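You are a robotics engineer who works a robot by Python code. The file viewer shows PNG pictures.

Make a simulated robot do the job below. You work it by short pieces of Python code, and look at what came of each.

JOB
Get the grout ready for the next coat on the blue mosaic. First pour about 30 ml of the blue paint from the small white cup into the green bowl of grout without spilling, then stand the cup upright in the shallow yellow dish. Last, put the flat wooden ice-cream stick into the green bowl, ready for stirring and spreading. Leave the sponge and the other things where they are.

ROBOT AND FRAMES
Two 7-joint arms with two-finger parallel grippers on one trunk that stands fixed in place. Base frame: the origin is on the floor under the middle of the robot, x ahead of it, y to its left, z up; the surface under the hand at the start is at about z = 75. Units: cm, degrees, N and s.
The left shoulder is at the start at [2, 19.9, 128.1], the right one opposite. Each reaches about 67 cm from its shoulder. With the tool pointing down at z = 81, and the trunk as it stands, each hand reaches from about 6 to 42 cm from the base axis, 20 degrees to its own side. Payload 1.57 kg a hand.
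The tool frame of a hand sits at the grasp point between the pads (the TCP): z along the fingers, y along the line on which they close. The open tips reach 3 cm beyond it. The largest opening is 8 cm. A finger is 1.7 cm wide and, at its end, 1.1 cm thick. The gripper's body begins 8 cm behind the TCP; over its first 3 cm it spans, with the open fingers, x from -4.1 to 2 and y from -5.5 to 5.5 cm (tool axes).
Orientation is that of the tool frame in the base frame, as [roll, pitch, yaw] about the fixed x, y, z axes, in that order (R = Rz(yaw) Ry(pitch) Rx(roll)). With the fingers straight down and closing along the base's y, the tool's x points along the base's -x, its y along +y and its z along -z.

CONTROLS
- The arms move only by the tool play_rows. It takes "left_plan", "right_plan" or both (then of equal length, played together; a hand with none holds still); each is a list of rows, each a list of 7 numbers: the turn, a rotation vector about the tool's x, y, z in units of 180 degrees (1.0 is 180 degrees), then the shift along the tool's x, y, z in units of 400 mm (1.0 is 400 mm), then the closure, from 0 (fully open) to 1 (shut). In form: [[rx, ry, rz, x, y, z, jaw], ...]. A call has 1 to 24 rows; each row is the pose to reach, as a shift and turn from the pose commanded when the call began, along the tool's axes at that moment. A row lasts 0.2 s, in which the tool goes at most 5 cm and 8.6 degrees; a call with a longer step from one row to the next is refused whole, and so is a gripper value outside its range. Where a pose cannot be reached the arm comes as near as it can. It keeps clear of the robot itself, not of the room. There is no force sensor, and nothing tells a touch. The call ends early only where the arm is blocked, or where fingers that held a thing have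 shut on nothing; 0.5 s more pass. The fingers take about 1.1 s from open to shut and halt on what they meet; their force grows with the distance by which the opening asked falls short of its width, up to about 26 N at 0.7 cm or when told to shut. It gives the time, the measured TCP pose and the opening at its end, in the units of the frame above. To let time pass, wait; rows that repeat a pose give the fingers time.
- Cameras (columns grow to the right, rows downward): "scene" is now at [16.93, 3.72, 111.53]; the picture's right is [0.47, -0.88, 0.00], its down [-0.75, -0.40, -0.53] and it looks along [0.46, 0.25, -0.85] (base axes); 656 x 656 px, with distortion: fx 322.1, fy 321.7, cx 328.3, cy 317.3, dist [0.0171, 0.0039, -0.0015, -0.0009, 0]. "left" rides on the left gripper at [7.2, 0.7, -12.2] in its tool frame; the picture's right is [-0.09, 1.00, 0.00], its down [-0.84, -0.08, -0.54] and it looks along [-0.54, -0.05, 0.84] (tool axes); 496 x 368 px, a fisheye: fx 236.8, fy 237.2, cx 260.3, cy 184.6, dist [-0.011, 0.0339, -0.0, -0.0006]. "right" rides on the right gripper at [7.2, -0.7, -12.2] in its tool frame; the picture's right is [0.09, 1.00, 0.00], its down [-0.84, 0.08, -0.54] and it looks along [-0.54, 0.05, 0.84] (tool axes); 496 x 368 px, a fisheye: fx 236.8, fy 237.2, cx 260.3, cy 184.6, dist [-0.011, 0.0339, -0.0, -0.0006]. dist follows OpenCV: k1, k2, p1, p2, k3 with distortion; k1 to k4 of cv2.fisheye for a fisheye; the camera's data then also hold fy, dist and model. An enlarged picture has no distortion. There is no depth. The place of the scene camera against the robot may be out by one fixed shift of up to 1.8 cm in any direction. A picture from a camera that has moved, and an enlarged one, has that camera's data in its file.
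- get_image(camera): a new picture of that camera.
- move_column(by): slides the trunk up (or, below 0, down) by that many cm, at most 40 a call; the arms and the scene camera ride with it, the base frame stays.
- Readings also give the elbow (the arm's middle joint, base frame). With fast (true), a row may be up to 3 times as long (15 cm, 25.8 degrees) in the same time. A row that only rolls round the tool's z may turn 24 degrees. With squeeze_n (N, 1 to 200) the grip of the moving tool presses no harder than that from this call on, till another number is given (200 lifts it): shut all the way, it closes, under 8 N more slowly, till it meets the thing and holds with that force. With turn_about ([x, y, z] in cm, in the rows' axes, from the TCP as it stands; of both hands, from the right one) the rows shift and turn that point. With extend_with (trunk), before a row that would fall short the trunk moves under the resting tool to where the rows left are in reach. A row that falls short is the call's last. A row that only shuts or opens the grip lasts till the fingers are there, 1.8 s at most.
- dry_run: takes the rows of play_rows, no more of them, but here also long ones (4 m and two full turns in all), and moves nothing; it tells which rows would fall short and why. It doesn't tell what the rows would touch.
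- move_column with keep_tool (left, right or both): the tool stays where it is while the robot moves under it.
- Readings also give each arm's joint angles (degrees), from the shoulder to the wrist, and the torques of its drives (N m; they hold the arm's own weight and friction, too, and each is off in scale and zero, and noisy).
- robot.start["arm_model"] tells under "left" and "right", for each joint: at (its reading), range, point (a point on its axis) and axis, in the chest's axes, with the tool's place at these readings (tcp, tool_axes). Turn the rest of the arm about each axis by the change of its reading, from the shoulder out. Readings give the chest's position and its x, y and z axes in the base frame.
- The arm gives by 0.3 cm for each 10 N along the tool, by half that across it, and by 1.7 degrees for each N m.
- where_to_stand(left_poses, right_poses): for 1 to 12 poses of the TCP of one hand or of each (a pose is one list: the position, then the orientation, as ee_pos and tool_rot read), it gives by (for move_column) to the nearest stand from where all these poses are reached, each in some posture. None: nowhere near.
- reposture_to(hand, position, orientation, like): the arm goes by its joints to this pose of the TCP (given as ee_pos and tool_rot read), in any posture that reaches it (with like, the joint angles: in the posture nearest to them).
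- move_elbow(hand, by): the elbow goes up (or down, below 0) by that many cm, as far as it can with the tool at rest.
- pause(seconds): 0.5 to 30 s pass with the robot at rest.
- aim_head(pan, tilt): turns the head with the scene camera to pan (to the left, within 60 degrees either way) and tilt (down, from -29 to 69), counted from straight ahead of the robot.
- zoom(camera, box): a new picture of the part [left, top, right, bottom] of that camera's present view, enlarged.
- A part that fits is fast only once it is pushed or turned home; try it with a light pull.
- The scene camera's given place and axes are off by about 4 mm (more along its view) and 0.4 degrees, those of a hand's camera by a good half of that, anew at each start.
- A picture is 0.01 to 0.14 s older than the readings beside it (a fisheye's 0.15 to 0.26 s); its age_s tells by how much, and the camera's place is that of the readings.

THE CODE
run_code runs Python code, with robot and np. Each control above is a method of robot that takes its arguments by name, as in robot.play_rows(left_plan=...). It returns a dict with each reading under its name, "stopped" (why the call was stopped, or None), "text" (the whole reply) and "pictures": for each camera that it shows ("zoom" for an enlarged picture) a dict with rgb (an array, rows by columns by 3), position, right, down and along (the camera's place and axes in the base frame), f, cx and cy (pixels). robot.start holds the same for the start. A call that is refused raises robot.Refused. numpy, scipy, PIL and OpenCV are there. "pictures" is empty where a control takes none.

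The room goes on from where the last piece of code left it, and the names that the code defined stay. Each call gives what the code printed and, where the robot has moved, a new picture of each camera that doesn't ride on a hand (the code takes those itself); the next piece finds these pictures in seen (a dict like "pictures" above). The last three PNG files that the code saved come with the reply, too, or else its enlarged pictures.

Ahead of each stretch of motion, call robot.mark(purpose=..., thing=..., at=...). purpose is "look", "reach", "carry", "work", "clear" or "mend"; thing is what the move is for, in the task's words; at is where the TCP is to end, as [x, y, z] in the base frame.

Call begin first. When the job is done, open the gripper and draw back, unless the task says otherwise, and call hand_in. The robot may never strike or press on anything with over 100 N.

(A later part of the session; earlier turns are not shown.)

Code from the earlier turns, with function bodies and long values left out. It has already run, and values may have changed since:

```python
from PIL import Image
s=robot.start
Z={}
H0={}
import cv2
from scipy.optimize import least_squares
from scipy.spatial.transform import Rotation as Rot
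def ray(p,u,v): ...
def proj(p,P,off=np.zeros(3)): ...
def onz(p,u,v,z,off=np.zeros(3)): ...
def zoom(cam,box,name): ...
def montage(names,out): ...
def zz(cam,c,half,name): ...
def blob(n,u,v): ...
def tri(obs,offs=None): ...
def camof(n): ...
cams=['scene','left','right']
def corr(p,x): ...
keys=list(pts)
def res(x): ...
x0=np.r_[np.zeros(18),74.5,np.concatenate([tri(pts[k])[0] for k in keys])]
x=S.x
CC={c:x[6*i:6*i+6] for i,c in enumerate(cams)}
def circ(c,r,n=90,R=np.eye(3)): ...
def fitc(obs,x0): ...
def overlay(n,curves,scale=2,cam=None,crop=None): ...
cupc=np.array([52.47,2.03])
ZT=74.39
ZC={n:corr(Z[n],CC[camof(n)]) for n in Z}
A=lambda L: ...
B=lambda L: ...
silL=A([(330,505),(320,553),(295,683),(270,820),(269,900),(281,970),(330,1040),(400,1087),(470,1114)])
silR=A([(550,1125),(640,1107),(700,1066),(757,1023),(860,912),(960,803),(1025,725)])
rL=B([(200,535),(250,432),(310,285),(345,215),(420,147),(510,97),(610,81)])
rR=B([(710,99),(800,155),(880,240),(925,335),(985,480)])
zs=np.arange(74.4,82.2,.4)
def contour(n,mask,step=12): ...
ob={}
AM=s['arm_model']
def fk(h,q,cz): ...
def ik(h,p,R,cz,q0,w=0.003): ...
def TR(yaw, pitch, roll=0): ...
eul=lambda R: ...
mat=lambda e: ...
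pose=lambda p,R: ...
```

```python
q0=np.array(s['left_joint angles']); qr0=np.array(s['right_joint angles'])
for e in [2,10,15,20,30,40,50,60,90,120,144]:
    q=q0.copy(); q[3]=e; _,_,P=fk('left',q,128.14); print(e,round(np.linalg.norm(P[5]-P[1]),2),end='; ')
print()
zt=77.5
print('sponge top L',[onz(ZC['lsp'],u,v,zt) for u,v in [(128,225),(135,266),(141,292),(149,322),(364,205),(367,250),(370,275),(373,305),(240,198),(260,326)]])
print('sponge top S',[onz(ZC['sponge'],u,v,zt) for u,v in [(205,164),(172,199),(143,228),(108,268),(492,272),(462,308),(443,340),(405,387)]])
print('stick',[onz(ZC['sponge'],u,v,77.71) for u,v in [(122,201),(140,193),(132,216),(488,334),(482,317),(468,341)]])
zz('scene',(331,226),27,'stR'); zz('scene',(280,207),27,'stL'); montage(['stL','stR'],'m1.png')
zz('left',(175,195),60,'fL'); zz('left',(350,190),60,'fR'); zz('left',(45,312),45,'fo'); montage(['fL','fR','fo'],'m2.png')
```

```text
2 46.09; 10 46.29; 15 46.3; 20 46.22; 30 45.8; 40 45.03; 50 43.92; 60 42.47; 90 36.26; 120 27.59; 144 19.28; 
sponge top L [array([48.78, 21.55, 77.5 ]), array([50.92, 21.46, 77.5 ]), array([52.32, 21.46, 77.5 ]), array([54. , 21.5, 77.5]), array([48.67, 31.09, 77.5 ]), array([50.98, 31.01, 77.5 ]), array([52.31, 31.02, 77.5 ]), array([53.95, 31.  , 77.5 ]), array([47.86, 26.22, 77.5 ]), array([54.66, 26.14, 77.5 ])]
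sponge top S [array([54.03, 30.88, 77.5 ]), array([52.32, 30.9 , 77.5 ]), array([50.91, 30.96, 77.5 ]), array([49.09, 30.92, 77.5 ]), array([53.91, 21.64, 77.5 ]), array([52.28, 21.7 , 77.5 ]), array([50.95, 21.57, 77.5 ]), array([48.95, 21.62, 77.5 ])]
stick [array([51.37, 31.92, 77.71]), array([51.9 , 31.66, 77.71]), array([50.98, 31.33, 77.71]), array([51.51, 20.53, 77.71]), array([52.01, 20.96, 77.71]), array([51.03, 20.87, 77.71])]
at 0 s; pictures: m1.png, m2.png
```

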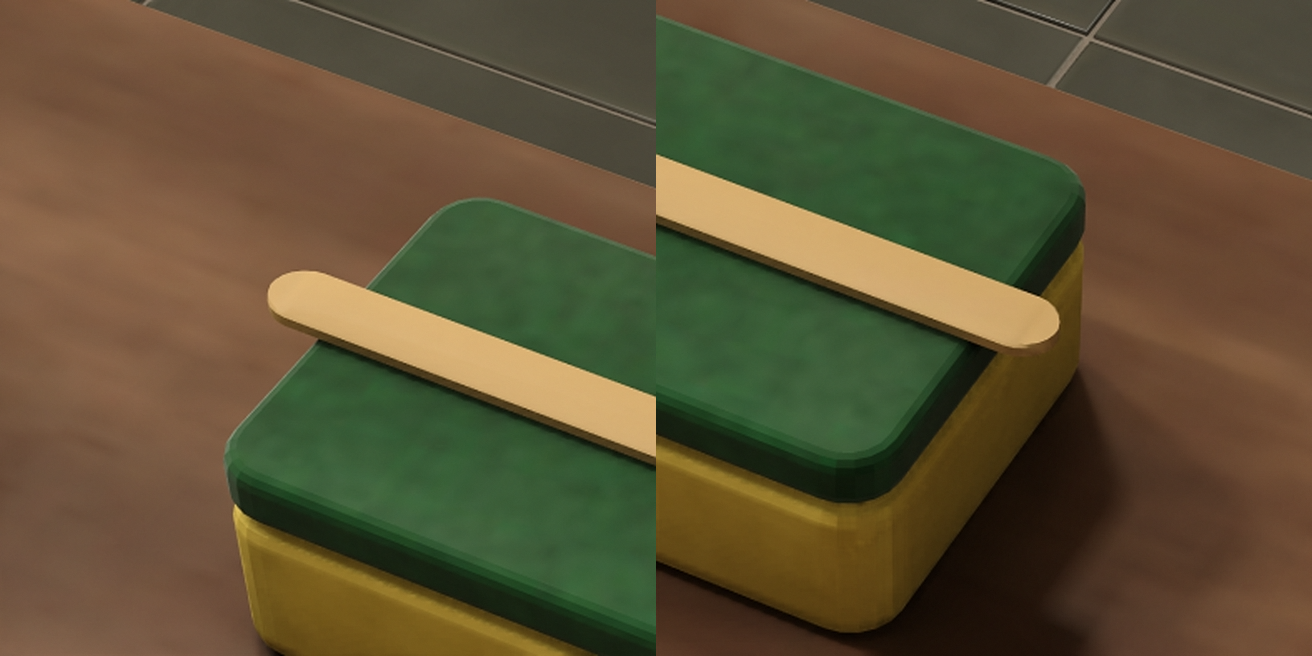

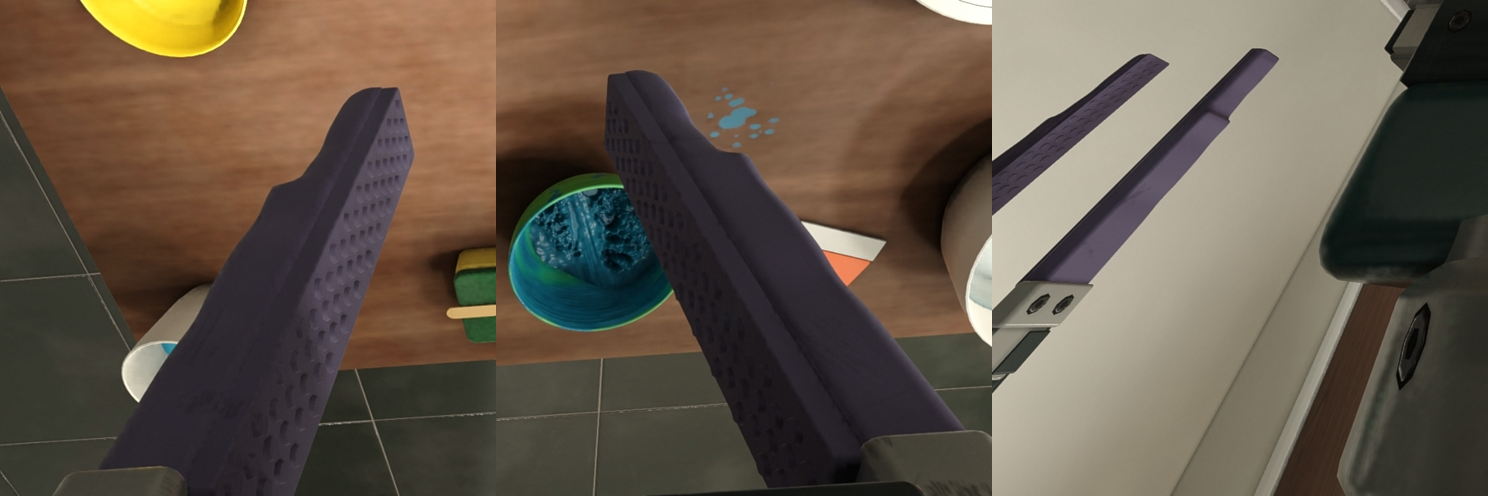

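```python
def rows_from(p0,R0,poses):
    out=[]
    for p,R,j in poses:
        out.append([float(v) for v in np.r_[Rot.from_matrix(R0.T@R).as_rotvec()/np.pi,R0.T@(np.array(p)-p0)/40,j]])
    return out
pL=np.array(s['left_ee_pos']);RL=mat(s['left_tool_rot']);pR=np.array(s['right_ee_pos']);RR=mat(s['right_tool_rot'])
for P in [[0,0,100],[0,0,90],[-10,0,90],[-20,0,90],[10,0,100],[0,0,80]]:
    r=robot.dry_run(left_plan=rows_from(pL,RL,[([15,20,90],TR(90,135),0),(P,TR(90,150),0)]))
    print(P,r['text'])
for n,L,y in [('fL',[(398,88),(413,155),(235,490)],-4),('fR',[(112,76),(109,150),(338,478)],4)]:
    for u,v in L:
        d=RL.T@ray(Z[n],u,v); o=RL.T@(Z[n]['position']-pL); print(n,o+d*(y-o[1])/d[1])
print(o)
```

```text
[0, 0, 100] left hand would fall short: row 2 (row 2: joint 4 at its end (1 is at the shoulder); short by 7.6 cm and 5.0 degrees; the last pose is in reach with the trunk moved by 5.0 cm; with extend_with the robot looks for a place from which the rows are in reach)
[0, 0, 90] every row is in reach
[-10, 0, 90] every row is in reach
[-20, 0, 90] left hand would fall short: row 2 (row 2: joint 1, 7 at its end (1 is at the shoulder); short by 3.4 cm and 1.0 degrees; another posture of the arm reaches the last pose; with extend_with the robot looks for a place from which the rows are in reach)
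[10, 0, 100] every row is in reach
[0, 0, 80] every row is in reach
fL [ 0.15 -4.    4.03]
fL [-1.52 -4.    3.96]
fL [-0.24 -4.   -6.24]
fR [1.42 4.   1.07]
fR [-0.02  4.    0.99]
fR [ 1.27  4.   -7.66]
[  7.17   0.73 -12.24]
at 0 s; pictures: scene
```

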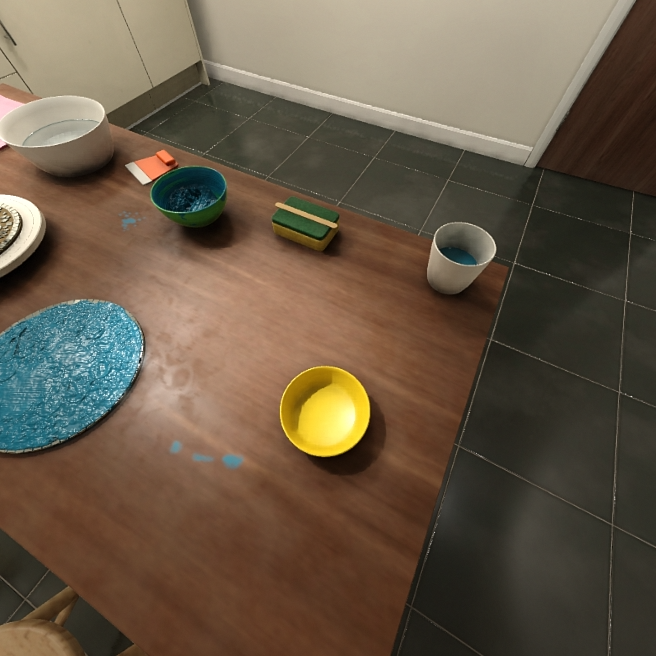

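```python
zz('left',(200,165),30,'tLL'); zz('left',(330,155),30,'tLR'); zz('right',(196,156),30,'tRL'); zz('right',(322,168),30,'tRR')
montage(['tLL','tLR'],'m1.png'); montage(['tRL','tRR'],'m2.png')
zz('left',(170,270),45,'bLL'); zz('left',(365,260),45,'bLR'); zz('right',(160,262),45,'bRL'); zz('right',(355,272),45,'bRR')
Image.fromarray(np.vstack([np.hstack([Z['bLL']['rgb'],Z['bLR']['rgb']]),np.hstack([Z['bRL']['rgb'],Z['bRR']['rgb']])])).point(lambda v:255*(v/255)**.6).save('m3.png')
```

```text
at 0 s; pictures: m1.png, m2.png, m3.png
```

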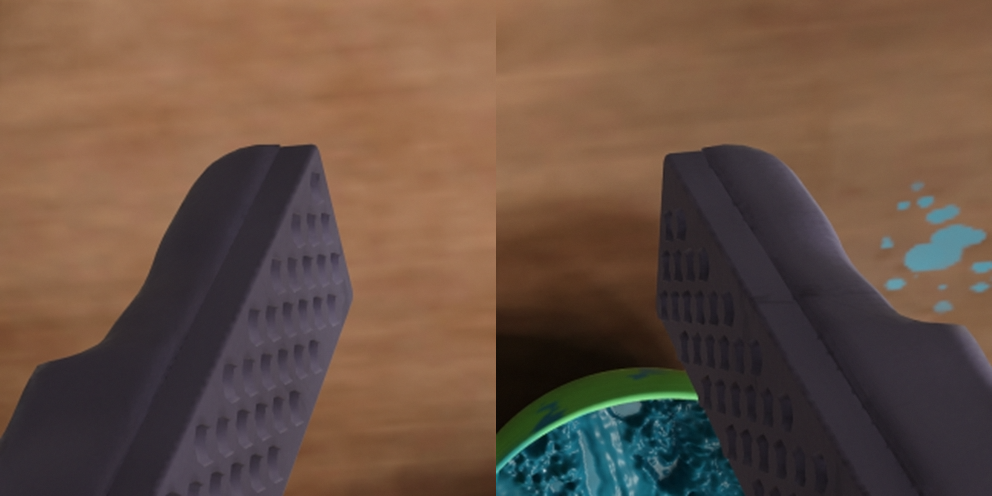

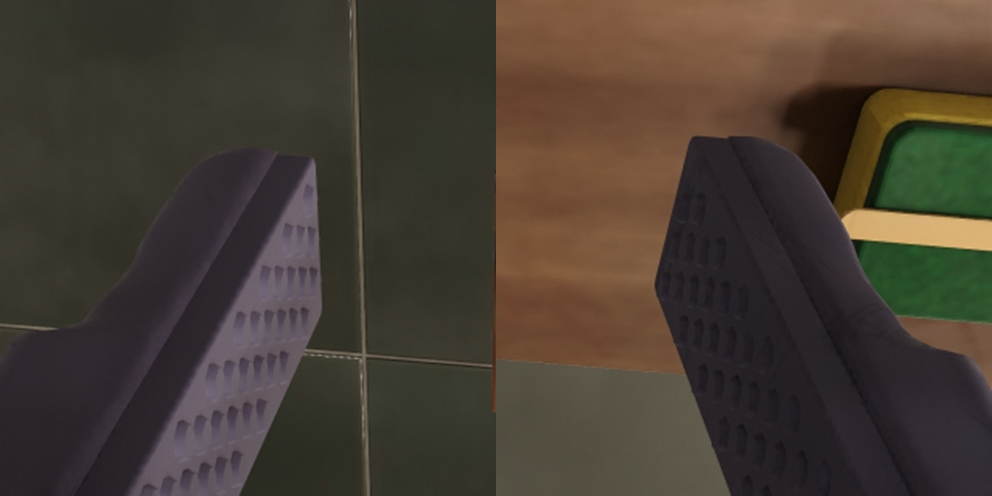

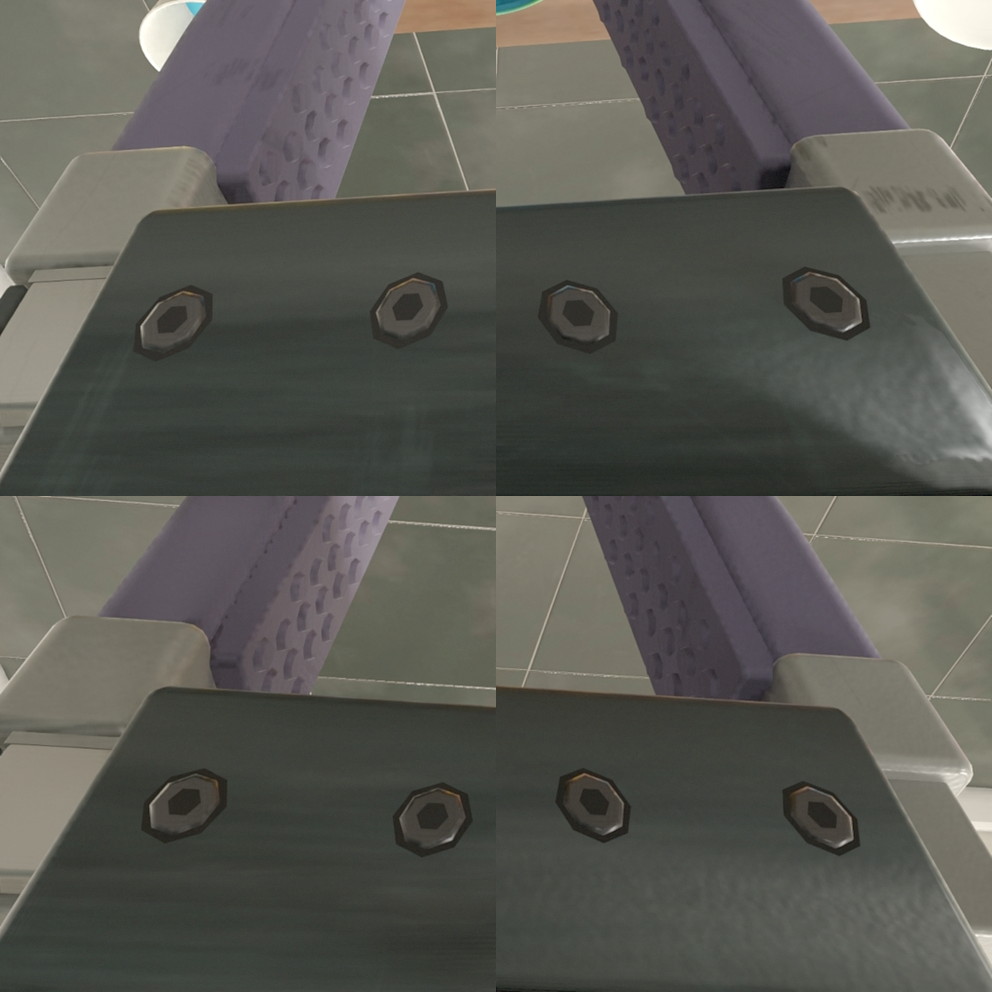

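```python
G={'tt':[('tLL',316,145),('tLR',170,154),('tRL',314,156),('tRR',196,136)],
   'tb':[('tLL',353,297),('tLR',161,311),('tRL',322,312),('tRR',159,290)],
   'pb':[('bLL',243,181),('bLR',264,156),('bRL',241,163),('bRR',249,175)],
   'so':[('bLL',173,321),('bLR',330,300),('bRL',184,306),('bRR',325,319)],
   'si':[('bLL',409,307),('bLR',82,313),('bRL',433,320),('bRR',97,306)]}
n0=len(x0)
def res2(x):
    r=list(res(x[:n0])); C={c:x[6*i:6*i+6] for i,c in enumerate(cams)}; F=x[n0:].reshape(-1,3)
    for f,k in zip(F,G):
        for i,(n,u,v) in enumerate(G[k]):
            p0,R0=(pL,RL) if i<2 else (pR,RR); X=p0+R0@(f*[1,-1 if i%2==0 else 1,1])
            q=corr(Z[n],C[camof(n)]); w=X-q['position']; r+=list((w/np.linalg.norm(w)-ray(q,u,v))/0.0015)
    r+=[(F[0,1]-4)/.04,(F[1,1]-4)/.04,(F[2,1]-4)/.08,(F[0,0]+F[1,0])/.3,(F[0,2]-3)/.3,(F[0,2]-F[1,2])/.05]
    return np.array(r)
S=least_squares(res2,np.r_[x[:n0],.85,4,3,-.85,4,3,.85,4,-7,2,3.5,-9,2,2,-9]); x=S.x
CC={c:x[6*i:6*i+6] for i,c in enumerate(cams)}; ZT=x[18]
print(CC,ZT,2*S.cost); sd=np.sqrt(np.diag(np.linalg.inv(S.jac.T@S.jac))); print(sd[:19]); print(x[n0:].reshape(-1,3),sd[n0:])
for j,k in enumerate(keys): print(k,x[19+3*j:22+3*j])
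ZC={n:corr(Z[n],CC[camof(n)]) for n in Z}
cuprim={'cup':A([(345.5,470),(400,341),(640,263),(880,323),(1040,458),(1084,590),(1000,738),(800,791),(580,733),(400,607)]),'rcup':B([(145,700),(600,310),(1052,700),(600,1103)])}
bowlrim={'bowl':[(93,298),(150,203),(260,143),(380,125),(500,161),(545,243),(300,407),(180,395)],'lbowl':[(199,275),(253,320)],'rbowl':[(360,243),(253,325),(319,212),(224,297)]}
print('cup',fitc(cuprim,[52,3,83,3.8])); print('bowl',fitc(bowlrim,[48,42,81,6])); print('dish',fitc(ob,[25,8,77,5]))
```

```text
{'scene': array([-0.48, -0.29,  1.8 , -0.24, -0.26, -0.07]), 'left': array([-0.02, -0.37, -0.22,  0.03, -0.16, -0.21]), 'right': array([-0.07,  0.06,  0.14, -0.21, -0.07,  0.07])} 74.79873609626763 44.7550540140002
[0.19 0.08 0.17 0.08 0.21 0.08 0.1  0.01 0.11 0.06 0.11 0.07 0.1  0.02 0.11 0.05 0.1  0.07 0.15]
[[ 0.73  4.01  2.91]
 [-0.89  4.01  2.91]
 [ 0.87  3.93 -6.92]
 [ 1.98  3.21 -8.85]
 [ 2.    1.75 -8.87]] [0.1  0.03 0.14 0.1  0.03 0.14 0.14 0.07 0.14 0.16 0.08 0.13 0.16 0.04 0.13]
a [16.32 15.05 74.8 ]
b [15.   18.16 74.8 ]
c [14.55 21.47 74.8 ]
d [38.71 53.44 74.8 ]
e [49.58 65.39 75.01]
sL [51.17 31.52 78.15]
sR [51.16 20.21 78.15]
corner [59.19 -5.94 74.79]
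cup (array([52.35,  1.9 , 82.31,  4.01]), np.float64(0.04016108956949043))
bowl (array([45.51, 43.71, 80.24,  5.86]), np.float64(0.04742764193751145))
dish (array([25.54,  8.45, 77.48,  5.01]), np.float64(0.020489256776682126))
at 0 s; pictures: none, as the robot has not moved
```

```python
cupc=np.array([52.35,1.9]); bowlc=np.array([45.5,43.7]); bowlz=80.25; dishc=np.array([25.54,8.45]); ZT=74.85
# left camera in tool frame (corrected)
ql=corr(H0['left'],CC['left'])
camL=dict(dp=RL.T@CC['left'][:3],dr=RL.T@CC['left'][3:])
rng=np.random.default_rng(0); rg=np.array(AM['left']['range'])
def sols(p,R,cz,n=25):
    out=[]
    for i in range(n):
        q,e=ik('left',p,R,cz,rng.uniform(rg[:,0],rg[:,1]),w=.0005)
        if e<.05: out.append(q)
    return out
cz=108.14
R=TR(-20,25); p=np.r_[cupc,ZT+4.5]-1.5*R[:,2]
for q in sorted(sols(p,R,cz,50),key=lambda q:q[2]): print(q.round(0),fk('left',q,cz)[2][3])
```

```text
[  92.    4. -147.   82.   -5.  -46.  -36.] [ 26.    20.12 106.65]
[  92.    4. -147.   82.   -5.  -46.  -36.] [ 26.    20.12 106.65]
[  92.    4. -147.   82.   -5.  -46.  -36.] [ 26.    20.12 106.65]
[  83.   14. -130.   82.   -7.  -45.  -55.] [ 25.32  23.54 103.62]
[  36.   15.  -54.   82.   -5.  -39. -132.] [17.05 24.15 89.89]
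[  32.   13.  -48.   82.   -4.  -38. -140.] [16.13 23.15 88.96]
[  27.    8.  -39.   82.   -3.  -38. -152.] [14.82 21.37 87.84]
[ 19. -11. -13.  82.   2. -37. 172.] [11.87 14.87 86.77]
[ 19. -11. -13.  82.   2. -37. 172.] [11.87 14.87 86.77]
[ 19. -11. -13.  82.   2. -37. 172.] [11.87 14.87 86.77]
[ 17. -23.   2.  82.   5. -38. 150.] [11.04 10.56 87.86]
[ 17. -23.   2.  82.   5. -38. 150.] [11.04 10.56 87.86]
[ 17. -23.   2.  82.   5. -38. 150.] [11.04 10.56 87.86]
at 0 s; pictures: none, as the robot has not moved
```

```python
qn=np.array([60,22,-90,70,-7,-40,-95.])
for cz in [113.14,110.14,108.14]:
    print('cz',cz); q=qn.copy()
    R=TR(-20,25); g=np.r_[cupc,ZT+4.5]-1.5*R[:,2]; hd=np.array([np.cos(np.radians(-20)),np.sin(np.radians(-20)),0])
    for nm,p,R in [('pre',g-8*hd+[0,0,1],R),('g',g,R),('lift',g+[0,0,8],R),('mid',[47,24,88],TR(0,25)),('bowl',[44,47,87],TR(15,25)),('p40',[44,48,87],TR(15,25,40)),('p80',[43,47,86],TR(15,25,80)),('p0',[44,47,87],TR(15,25)),('mid',[38,25,87],TR(-20,25)),('dish+',[24.8,9.6,85],TR(-60,25)),('dish',[24.8,9.6,80.3],TR(-60,25)),('back',[20.8,16.5,81],TR(-60,25))]:
        q,e=ik('left',np.array(p),R,cz,q); P=fk('left',q,cz)[2]; print(nm,q.round(0),round(e,2),P[3].round(0),P[5].round(0))
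print(TR(15,25,80))
liq={'cup':A([(410,586),(460,569),(540,561),(640,576),(740,618),(820,690),(858,758)]),'rcup':B([(251,500),(272,600),(340,708),(460,783),(620,812),(780,770),(900,675),(953,530)])}
for n in liq:
    f=lambda x:[np.linalg.norm(onz(ZC[n],u,v,x[0])[:2]-cupc)-x[1] for u,v in liq[n]]
    r=least_squares(f,[78,3.3]); print(n,r.x,r.fun)
```

```text
cz 113.14
pre [ 47.  33. -92.  98. -23. -49. -87.] 0.0 [18. 31. 98.] [26. 12. 90.]
g [ 52.  17. -90.  68. -20. -34. -86.] 0.0 [21. 24. 99.] [33.  9. 89.]
lift [ 64.  24. -92.  88.  -2. -45. -96.] 0.0 [ 22.  27. 103.] [33.  9. 97.]
mid [ 57.  60. -89. 109.  -9. -50. -84.] 0.0 [ 14.  39. 105.] [28. 24. 97.]
bowl [ 50.  79. -85.  88. -24. -24. -60.] 0.01 [  8.  43. 109.] [26. 42. 96.]
p40 [ 56.  79. -93.  85. -28. -22. -94.] 0.0 [  8.  43. 109.] [26. 43. 96.]
p80 [  60.   80. -100.   89.  -32.  -27. -129.] 0.0 [  8.  43. 109.] [25. 42. 95.]
p0 [ 49.  79. -84.  88. -24. -24. -60.] 0.01 [  7.  43. 109.] [26. 42. 96.]
mid [ 44.  82. -87. 120. -41. -25. -66.] 0.0 [  6.  43. 109.] [20. 32. 96.]
dish+ [ 32.  76. -87. 130. -76.  -7. -60.] 0.02 [  7.  42. 106.] [15. 26. 94.]
dish [  37.   69.  -99.  118. -102.  -14.  -36.] 0.01 [  8.  41. 104.] [15. 26. 89.]
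back [  40.   83. -110.  118. -136.  -27.   -7.] 0.01 [  5.  43. 108.] [11. 33. 90.]
cz 110.14
pre [ 51.  35. -92. 105. -17. -53. -91.] 0.0 [18. 31. 97.] [26. 12. 90.]
g [ 56.  21. -90.  77. -12. -39. -91.] 0.0 [21. 26. 97.] [33.  9. 89.]
lift [  67.   26.  -91.   92.    4.  -48. -100.] 0.0 [ 23.  28. 101.] [33.  9. 97.]
mid [ 62.  62. -89. 114.  -2. -52. -89.] 0.0 [ 14.  40. 104.] [28. 24. 97.]
bowl [ 57.  83. -88.  93. -12. -24. -71.] 0.0 [  7.  43. 107.] [26. 42. 96.]
p40 [  62.   83.  -93.   91.  -15.  -22. -108.] 0.01 [  7.  43. 107.] [26. 43. 96.]
p80 [  64.   84.  -99.   94.  -20.  -25. -142.] 0.0 [  6.  43. 108.] [25. 42. 95.]
p0 [ 56.  83. -87.  93. -12. -24. -71.] 0.01 [  7.  43. 107.] [26. 42. 96.]
mid [ 52.  86. -90. 125. -29. -24. -76.] 0.0 [  5.  44. 107.] [20. 32. 96.]
dish+ [ 41.  80. -92. 137. -49.  -7. -83.] 0.01 [  6.  43. 105.] [15. 26. 94.]
dish [ 38.  73. -96. 126. -89. -11. -48.] 0.03 [  7.  42. 103.] [15. 26. 89.]
back [  35.   89. -100.  125. -142.  -23.   -0.] 0.01 [  3.  44. 108.] [11. 33. 90.]
cz 108.14
pre [ 54.  36. -92. 109. -13. -55. -93.] 0.0 [19. 32. 96.] [26. 12. 90.]
g [ 59.  22. -90.  82.  -8. -41. -94.] 0.0 [22. 27. 96.] [33.  9. 89.]
lift [  70.   27.  -90.   95.    8.  -50. -102.] 0.0 [ 23.  28. 100.] [33.  9. 97.]
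mid [ 65.  64. -88. 117.   2. -53. -92.] 0.0 [ 14.  40. 103.] [28. 24. 97.]
bowl [ 61.  86. -89.  96.  -4. -24. -80.] 0.0 [  6.  43. 106.] [26. 42. 96.]
p40 [  65.   86.  -93.   94.   -5.  -21. -118.] 0.01 [  6.  43. 106.] [26. 43. 96.]
p80 [  66.   87.  -97.   97.  -11.  -25. -152.] 0.0 [  6.  44. 106.] [25. 42. 95.]
p0 [ 61.  86. -88.  96.  -4. -24. -80.] 0.01 [  6.  43. 106.] [26. 42. 96.]
mid [ 57.  88. -91. 128. -19. -23. -83.] 0.0 [  5.  44. 106.] [20. 32. 96.]
dish+ [ 52.  83. -99. 141. -32.  -7. -97.] 0.0 [  6.  43. 104.] [15. 26. 94.]
dish [ 14.  75. -67. 131. -45.  -3. -93.] 0.02 [  5.  42. 100.] [15. 26. 89.]
back [  -9.   94.  -55.  130. -137.  -23.   -3.] 0.03 [  3.  44. 108.] [11. 33. 90.]
[[ 0.33 -0.36  0.88]
 [-0.93 -0.28  0.23]
 [ 0.16 -0.89 -0.42]]
cup [78.23  3.24] [ 0.01  0.   -0.01 -0.01  0.02 -0.01 -0.01]
rcup [78.08  3.36] [ 0.02  0.02  0.04 -0.   -0.01 -0.03  0.   -0.05]
at 0 s; pictures: none, as the robot has not moved
```

```python
from scipy.spatial.transform import Slerp
def ang(Ra,Rb): return np.degrees(Rot.from_matrix(Ra.T@Rb).magnitude())
def slerp(Ra,Rb,t): return Ra@Rot.from_rotvec(t*Rot.from_matrix(Ra.T@Rb).as_rotvec()).as_matrix()
def ease(n,a=0.3):
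    t=(np.arange(n)+.5)/n; v=np.minimum(1,np.minimum(t,1-t)/a); return np.cumsum(v)/v.sum()
def line(p0,R0,p1,R1,n,j,a=.3): return [(np.array(p0)+(np.array(p1)-p0)*t,slerp(R0,R1,t),j) for t in ease(n,a)]
def track(h,poses,q,cz,every=1):
    for i,(p,R,j) in enumerate(poses):
        q,e=ik(h,p,R,cz,q); P=fk(h,q,cz)[2]
        if i%every==0 or i==len(poses)-1: print(i,p.round(1),q.round(0),round(e,2),'elb',P[3].round(0),'wr',P[5].round(0),'cam',(p+R@[7.2,.4,-12.2]).round(0))
    return q
PIT=22; YW=-22
Rg=TR(YW,PIT); hd=np.array([np.cos(np.radians(YW)),np.sin(np.radians(YW)),0])
g=np.r_[cupc,ZT+4.35]-1.3*Rg[:,2]; pre=g-7*hd+[0,0,3]
print(ang(RL,Rg),pre)
PL=line(pL,RL,pre+[0,0,16],Rg,24,0,a=.15)
track('left',PL,q0,128.14,2)
PR=line(pR,RR,[30,-23,114.66],RR,10,0); PR=PR+[PR[-1]]*14
track('right',PR[:10],qr0,128.14,3)
print(robot.dry_run(left_plan=rows_from(pL,RL,PL),right_plan=rows_from(pR,RR,PR)))
```

```text
161.7141303210562 [44.74  4.97 82.69]
0 [ 21.8  32.8 109.9] [ -18.   80.   31.  131.   92. -105.   38.] 0.0 elb [  3.  44. 125.] wr [ 22.  33. 131.] cam [ 15.  33. 122.]
2 [ 23.   31.3 109.3] [-19.  85.  27. 127.  96. -96.  44.] 0.0 elb [  4.  44. 127.] wr [ 23.  33. 130.] cam [ 16.  32. 122.]
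4 [ 25.3  28.6 108.2] [-25.  94.  24. 121. 105. -79.  53.] 0.0 elb [  5.  44. 130.] wr [ 25.  34. 129.] cam [ 18.  29. 121.]
6 [ 27.5  25.8 107.1] [-34. 100.  24. 117. 113. -64.  60.] 0.0 elb [  7.  43. 131.] wr [ 27.  34. 126.] cam [ 21.  27. 119.]
8 [ 29.8  23.1 106. ] [-43. 104.  26. 115. 121. -49.  66.] 0.0 elb [  8.  43. 132.] wr [ 27.  34. 124.] cam [ 23.  25. 118.]
10 [ 32.1  20.4 104.9] [-53. 108.  28. 114. 128. -34.  72.] 0.0 elb [ 10.  42. 131.] wr [ 27.  33. 121.] cam [ 25.  22. 117.]
12 [ 34.3  17.6 103.8] [-64. 111.  33. 115. 136. -18.  76.] 0.0 elb [ 12.  42. 131.] wr [ 27.  31. 118.] cam [ 27.  20. 116.]
14 [ 36.6  14.9 102.7] [-64. 128.  18. 115.  89.  15. 144.] 0.04 elb [ 17.  38. 133.] wr [ 27.  28. 115.] cam [ 30.  17. 115.]
16 [ 38.8  12.1 101.6] [-66. 147.  11. 116. 121.  38. 139.] 0.91 elb [ 22.  32. 134.] wr [ 26.  25. 114.] cam [ 32.  15. 113.]
18 [ 41.1   9.4 100.5] [-66. 147.  19. 118. 140.  35. 136.] 4.09 elb [ 22.  32. 134.] wr [ 27.  22. 115.] cam [ 33.  12. 112.]
20 [43.3  6.7 99.4] [-66. 147.  25. 118. 155.  34. 137.] 7.48 elb [ 22.  32. 134.] wr [ 28.  20. 116.] cam [ 35.  10. 111.]
22 [44.6  5.2 98.8] [-66. 147.  27. 118. 162.  34. 138.] 9.46 elb [ 22.  32. 134.] wr [ 28.  19. 117.] cam [ 36.   8. 110.]
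23 [44.7  5.  98.7] [-66. 147.  28. 118. 163.  34. 139.] 9.71 elb [ 22.  32. 134.] wr [ 28.  19. 117.] cam [ 37.   8. 110.]
0 [ 34.7   0.2 114.7] [  90.    4.  -71.   78.  -95.  109. -107.] 0.0 elb [ 26. -19. 129.] wr [ 35.   0. 136.] cam [ 28.   1. 127.]
3 [ 33.1  -7.7 114.7] [  86.   22.  -67.   98.  -91.  111. -106.] 0.0 elb [ 25. -27. 128.] wr [ 33.  -8. 136.] cam [ 26.  -7. 127.]
6 [ 31.  -17.9 114.7] [  83.   46.  -62.  112.  -86.  113. -114.] 0.0 elb [ 20. -35. 127.] wr [ 31. -18. 136.] cam [ 24. -18. 127.]
9 [ 30.  -23.  114.7] [  81.   57.  -60.  115.  -85.  112. -122.] 0.0 elb [ 17. -39. 127.] wr [ 30. -23. 136.] cam [ 23. -23. 127.]
{'stopped': None, 'text': "left hand would fall short: row 14, 15, 16, 17, 18, 19, 20, 21, 22, 23, 24 (row 14: the arm would meet the robot's body; short by 2.0 cm and 9.0 degrees; another posture of the arm reaches the last pose; with extend_with the robot looks for a place from which the rows are in reach)\nright hand would fall short: row 6, 7, 8, 9, 10, 11, 12, 13, 14, 15, 16, 17, 18, 19, 20, 21, 22, 23, 24 (row 6: the arm would meet the robot's body; short by 1.0 cm and 0.0 degrees; the last pose is in reach with the trunk moved by 5.0 cm; with extend_with the robot looks for a place from which the rows are in reach)", 'left hand would fall short': "row 14, 15, 16, 17, 18, 19, 20, 21, 22, 23, 24 (row 14: the arm would meet the robot's body; short by 2.0 cm and 9.0 degrees; another posture of the arm reaches the last pose; with extend_with the robot looks for a place from which the rows are in reach)", 'right hand would fall short': "row 6, 7, 8, 9, 10, 11, 12, 13, 14, 15, 16, 17, 18, 19, 20, 21, 22, 23, 24 (row 6: the arm would meet the robot's body; short by 1.0 cm and 0.0 degrees; the last pose is in reach with the trunk moved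 by 5.0 cm; with extend_with the robot looks for a place from which the rows are in reach)", 'pictures': {}}
at 0 s; pictures: scene
```

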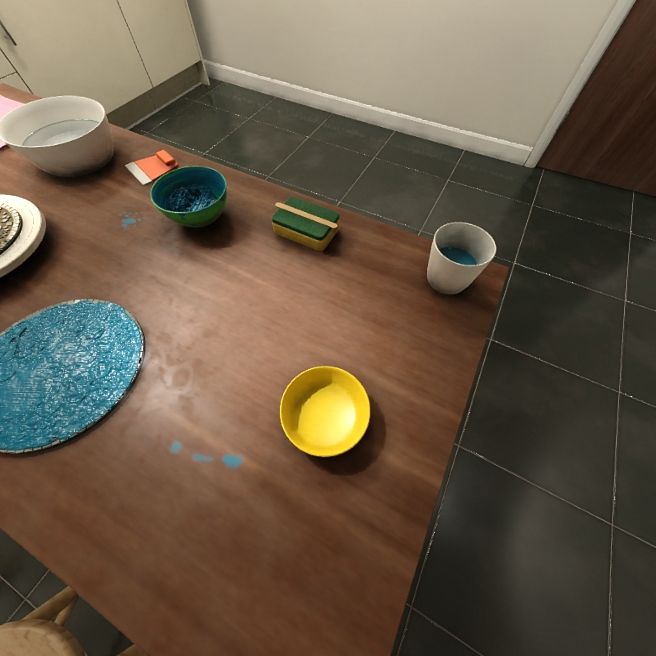

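```python
qpre,e=ik('left',pre+[0,0,16],Rg,128.14,np.array([52,32,-90,98,-15,-50,-92.])); print(qpre,e)
for t in np.linspace(0,1,9):
    p,R,P=fk('left',q0+(qpre-q0)*t,128.14); print(p.round(0),R[:,2],P[3].round(0),P[5].round(0),(p+R@[7.2,.4,-12.2]).round(0))
for tgt,Rt in [([35,-22,112],TR(180,105)),([35,-22,110],RR)]:
    PR=line(pR,RR,tgt,Rt,8,0); track('right',PR,qr0,128.14,7)
    print(robot.dry_run(right_plan=rows_from(pR,RR,PR))['text'])
```

```text
[ 48.79  34.53 -89.93  99.81 -23.04 -46.42 -88.61] 0.0008432625841135069
[ 22.  33. 110.] [-0. -0. -1.] [  3.  44. 125.] [ 22.  33. 131.] [ 15.  33. 122.]
[ 25.  34. 106.] [ 0.12  0.01 -0.99] [  3.  43. 122.] [ 23.  34. 127.] [ 17.  35. 117.]
[ 29.  34. 102.] [ 0.23  0.04 -0.97] [  4.  42. 119.] [ 24.  33. 123.] [ 20.  37. 113.]
[33. 33. 99.] [ 0.34  0.09 -0.94] [  6.  41. 117.] [ 26.  31. 119.] [ 24.  37. 109.]
[37. 30. 97.] [ 0.47  0.12 -0.87] [  8.  39. 115.] [ 27.  28. 115.] [ 28.  35. 107.]
[41. 26. 96.] [ 0.61  0.11 -0.78] [ 10.  37. 114.] [ 28.  24. 113.] [ 33.  32. 107.]
[44. 20. 96.] [ 0.75  0.03 -0.66] [ 13.  35. 113.] [ 28.  19. 110.] [ 37.  25. 108.]
[45. 13. 98.] [ 0.85 -0.13 -0.51] [ 15.  33. 113.] [ 27.  15. 108.] [ 39.  17. 109.]
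[45.  5. 99.] [ 0.86 -0.35 -0.37] [ 18.  31. 114.] [ 27.  12. 107.] [ 37.   8. 110.]
0 [ 34.8  -0.1 114.6] [  89.    5.  -71.   79.  -95.  108. -107.] 0.0 elb [ 26. -19. 129.] wr [ 35.  -0. 136.] cam [ 28.   0. 127.]
7 [ 35. -22. 112.] [  78.   58.  -65.  119. -101.   98. -123.] 0.0 elb [ 17. -39. 126.] wr [ 30. -22. 132.] cam [ 25. -22. 122.]
every row is in reach
0 [ 34.8  -0.1 114.5] [  89.    4.  -71.   78.  -95.  108. -107.] 0.0 elb [ 26. -19. 129.] wr [ 35.  -0. 135.] cam [ 28.   0. 127.]
7 [ 35. -22. 110.] [  78.   50.  -67.  101.  -95.  105. -130.] 0.0 elb [ 19. -37. 126.] wr [ 35. -22. 131.] cam [ 28. -22. 122.]
every row is in reach
at 0 s; pictures: scene
```

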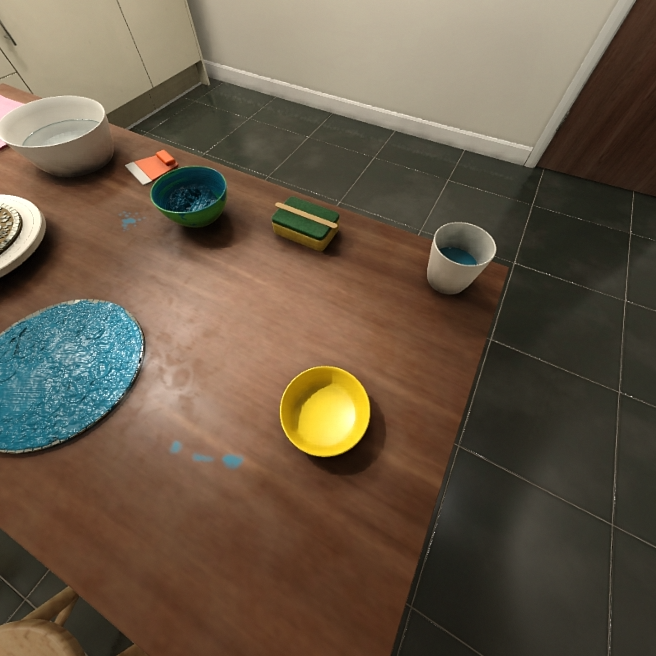

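```python
zz('right',(422,157),30,'rbowl6'); zz('left',(318,192),35,'lbowl6')
ZC={n:corr(Z[n],CC[camof(n)]) for n in Z}
def show(r):
    print(r['stopped'],'t',r['t'],'L',r['left_ee_pos'],r['left_tool_rot'],r['left_gripper_width'],r['left_joint angles'],'elb',r['left_elbow'],'chest',r['chest position'],'tq',r['left_joint torques'])
robot.mark(purpose='clear',thing='room for the left arm to reach the small white cup',at=[35,-22,112])
PR=line(pR,RR,[35,-22,112],TR(180,105),8,0)
r=robot.play_rows(right_plan=rows_from(pR,RR,PR)); print(r['text'])
if r['stopped'] is None:
    robot.mark(purpose='reach',thing='small white cup',at=[float(v) for v in g])
    r=robot.reposture_to(hand='left',position=[float(v) for v in pre+[0,0,16]],orientation=[float(v) for v in eul(Rg)],like=[float(v) for v in qpre]); show(r)
    st=r
    im=robot.get_image(camera='left')['pictures']['left']; Image.fromarray(im['rgb']).resize((992,736),Image.LANCZOS).save('left.png')
```

```text
t: 1.7
left_ee_pos: [21.61, 32.96, 109.95]
left_tool_rot: [-180.0, 0.0, -179.9]
left_gripper_width: 8.01
left_joint angles: [-18.3, 80.2, 32.0, 131.0, 91.6, -106.2, 37.0]
left_joint torques: [4.26, 7.29, 3.35, -0.02, -0.03, -0.07, 0.05]
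left_elbow: [3.16, 43.78, 124.77]
right_ee_pos: [35.04, -12.85, 112.99]
right_tool_rot: [179.6, 9.2, -179.9]
right_gripper_width: 8.0
right_joint angles: [93.5, 38.3, -80.9, 108.9, -92.3, 96.3, -110.0]
right_joint torques: [8.22, -0.1, 3.48, -1.1, -0.04, -0.25, -0.07]
right_elbow: [22.35, -32.87, 130.1]
right joints allow a turn about the tool's z of: [280.0, -60.0]
trunk travel left (down, up): [-65.7, 58.3]
chest position: [-0.06, -0.11, 128.14]
chest axes: [[1.0, -0.0001, -0.0002], [0.0001, 1.0, -0.0005], [0.0002, 0.0005, 1.0]]
head pan, tilt: [28.1, 58.2]
stopped in row 7 (right hand): the arm was blocked (arm near the robot's body); the commanded pose is now the measured one
at 2 s; pictures: scene, 064_zoom.png, 065_zoom.png
```

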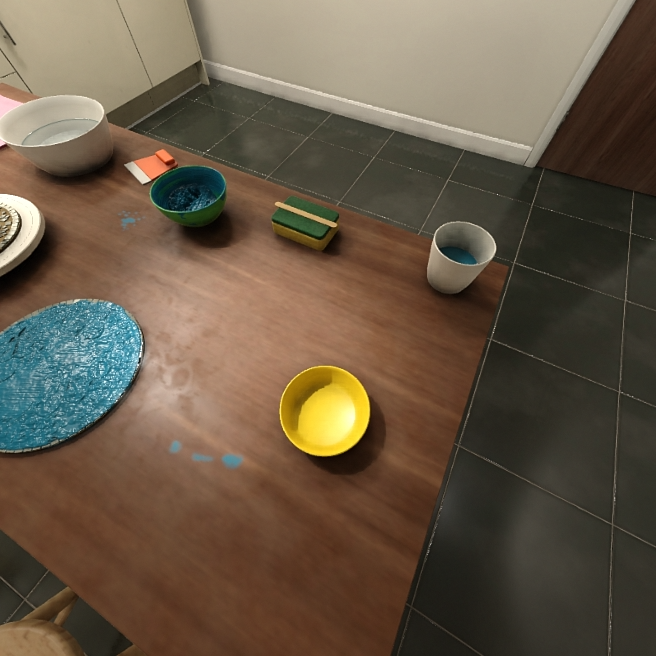

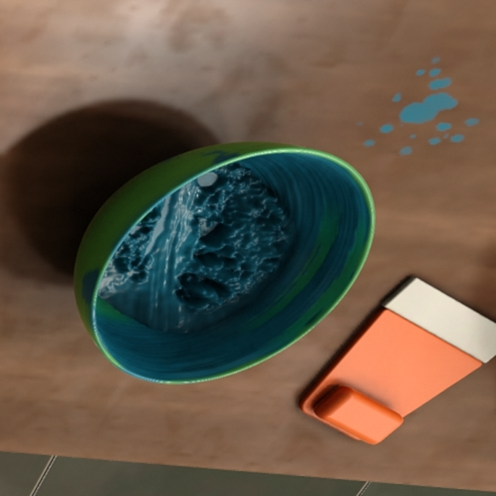

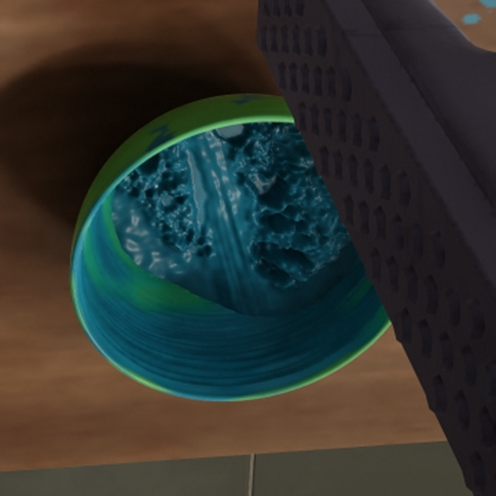

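```python
robot.mark(purpose='reach',thing='small white cup',at=[float(v) for v in g])
r=robot.reposture_to(hand='left',position=[float(v) for v in pre+[0,0,16]],orientation=[float(v) for v in eul(Rg)],like=[float(v) for v in qpre]); show(r)
st=r
im=robot.get_image(camera='left')['pictures']['left']; Image.fromarray(im['rgb']).resize((992,736),Image.LANCZOS).save('left.png')
im=robot.get_image(camera='right')['pictures']['right']; Image.fromarray(im['rgb']).resize((992,736),Image.LANCZOS).save('right.png')
```

```text
None t 5.5 L [44.74, 5.0, 98.62] [-179.9, -67.9, -22.1] 8.01 [47.0, 34.3, -87.7, 99.6, -23.1, -45.9, -90.5] elb [17.8, 31.27, 113.55] chest [0.02, -0.02, 128.2] tq [9.03, -0.05, 3.35, 2.22, -0.45, -0.08, -0.05]
at 5 s; pictures: scene, left.png, right.png
```

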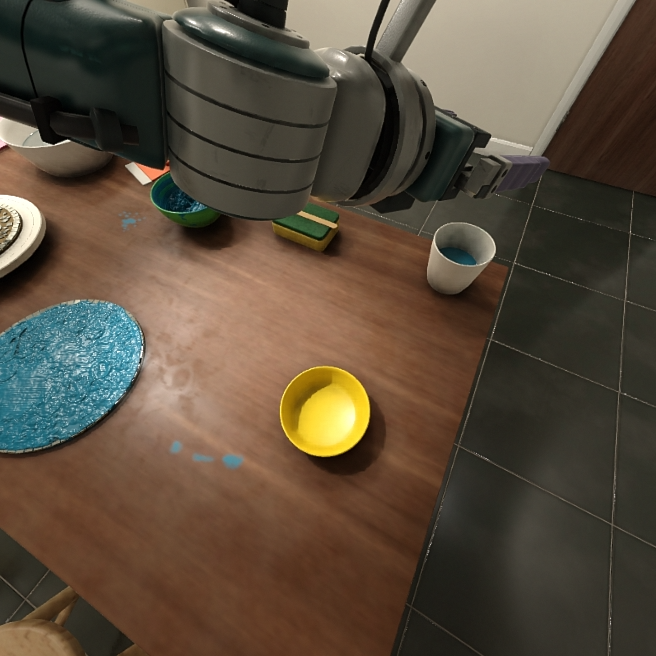

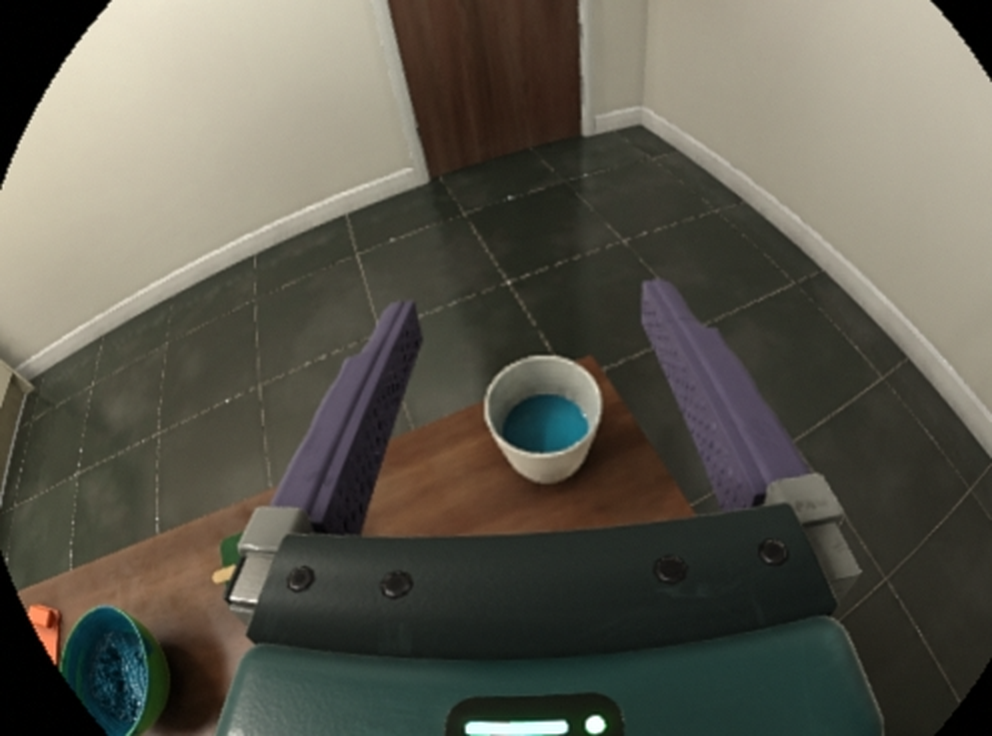

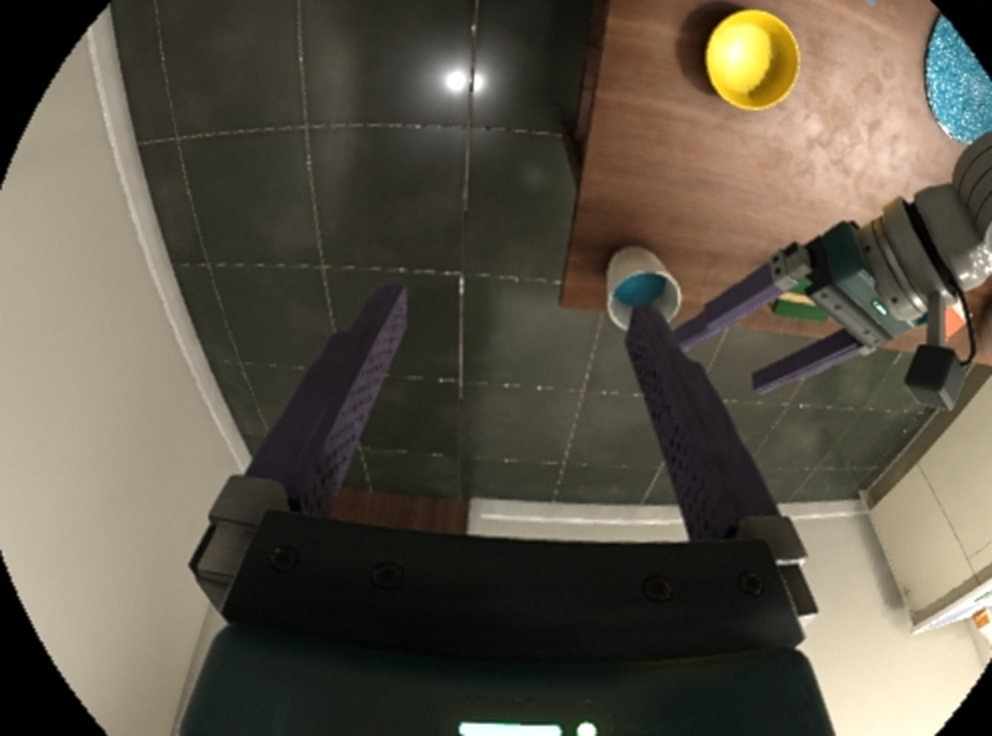

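```python
camR=dict(dp=RR.T@CC['right'][:3],dr=RR.T@CC['right'][3:])
META={}
def cz_(cam,c,half,name):
    z=robot.zoom(camera=cam,box=[int(c[0]-half),int(c[1]-half),int(c[0]+half),int(c[1]+half)])['pictures']['zoom']; return reg(cam,z,name)
def reg(cam,z,name):
    Z[name]=z
    if cam=='scene': ZC[name]=corr(z,CC['scene']); META[name]=(cam,None,None)
    else:
        R=mat(st[cam+'_tool_rot']); k=camL if cam=='left' else camR
        ZC[name]=corr(z,np.r_[R@k['dp'],R@k['dr']]); META[name]=(cam,np.array(st[cam+'_ee_pos']),R)
    return ZC[name]
def full(cam,name): return reg(cam,robot.get_image(camera=cam)['pictures'][cam],name)
def sv(a,n): Image.fromarray(a).save(n)
cz_('left',(272,208),42,'c1')
r=robot.move_column(by=-16); show(r); st=r
q=full('left','f2'); c=proj(q,np.r_[cupc,79.8])[0]; print(c)
cz_('left',c,78,'c2')
cv=[(circ(np.r_[cupc,82.31],4.01),(255,0,0)),(circ(np.r_[cupc,ZT],2.85),(0,255,0)),(circ(np.r_[cupc,78.2],3.25),(255,255,0))]
sv(overlay('c1',cv),'a.png'); sv(overlay('c2',cv),'b.png'); sv(overlay('f2',[]),'left.png')
```

```text
None t 8.0 L [44.63, 5.0, 82.68] [179.8, -68.0, -21.7] 8.01 [47.9, 34.3, -88.8, 99.6, -23.1, -46.2, -89.4] elb [17.61, 31.09, 97.83] chest [-0.07, -0.01, 112.21] tq [8.33, 0.53, 3.39, 2.5, -0.59, 0.06, 0.09]
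[263.69 124.8 ]
at 8 s; pictures: scene, a.png, b.png, left.png
```

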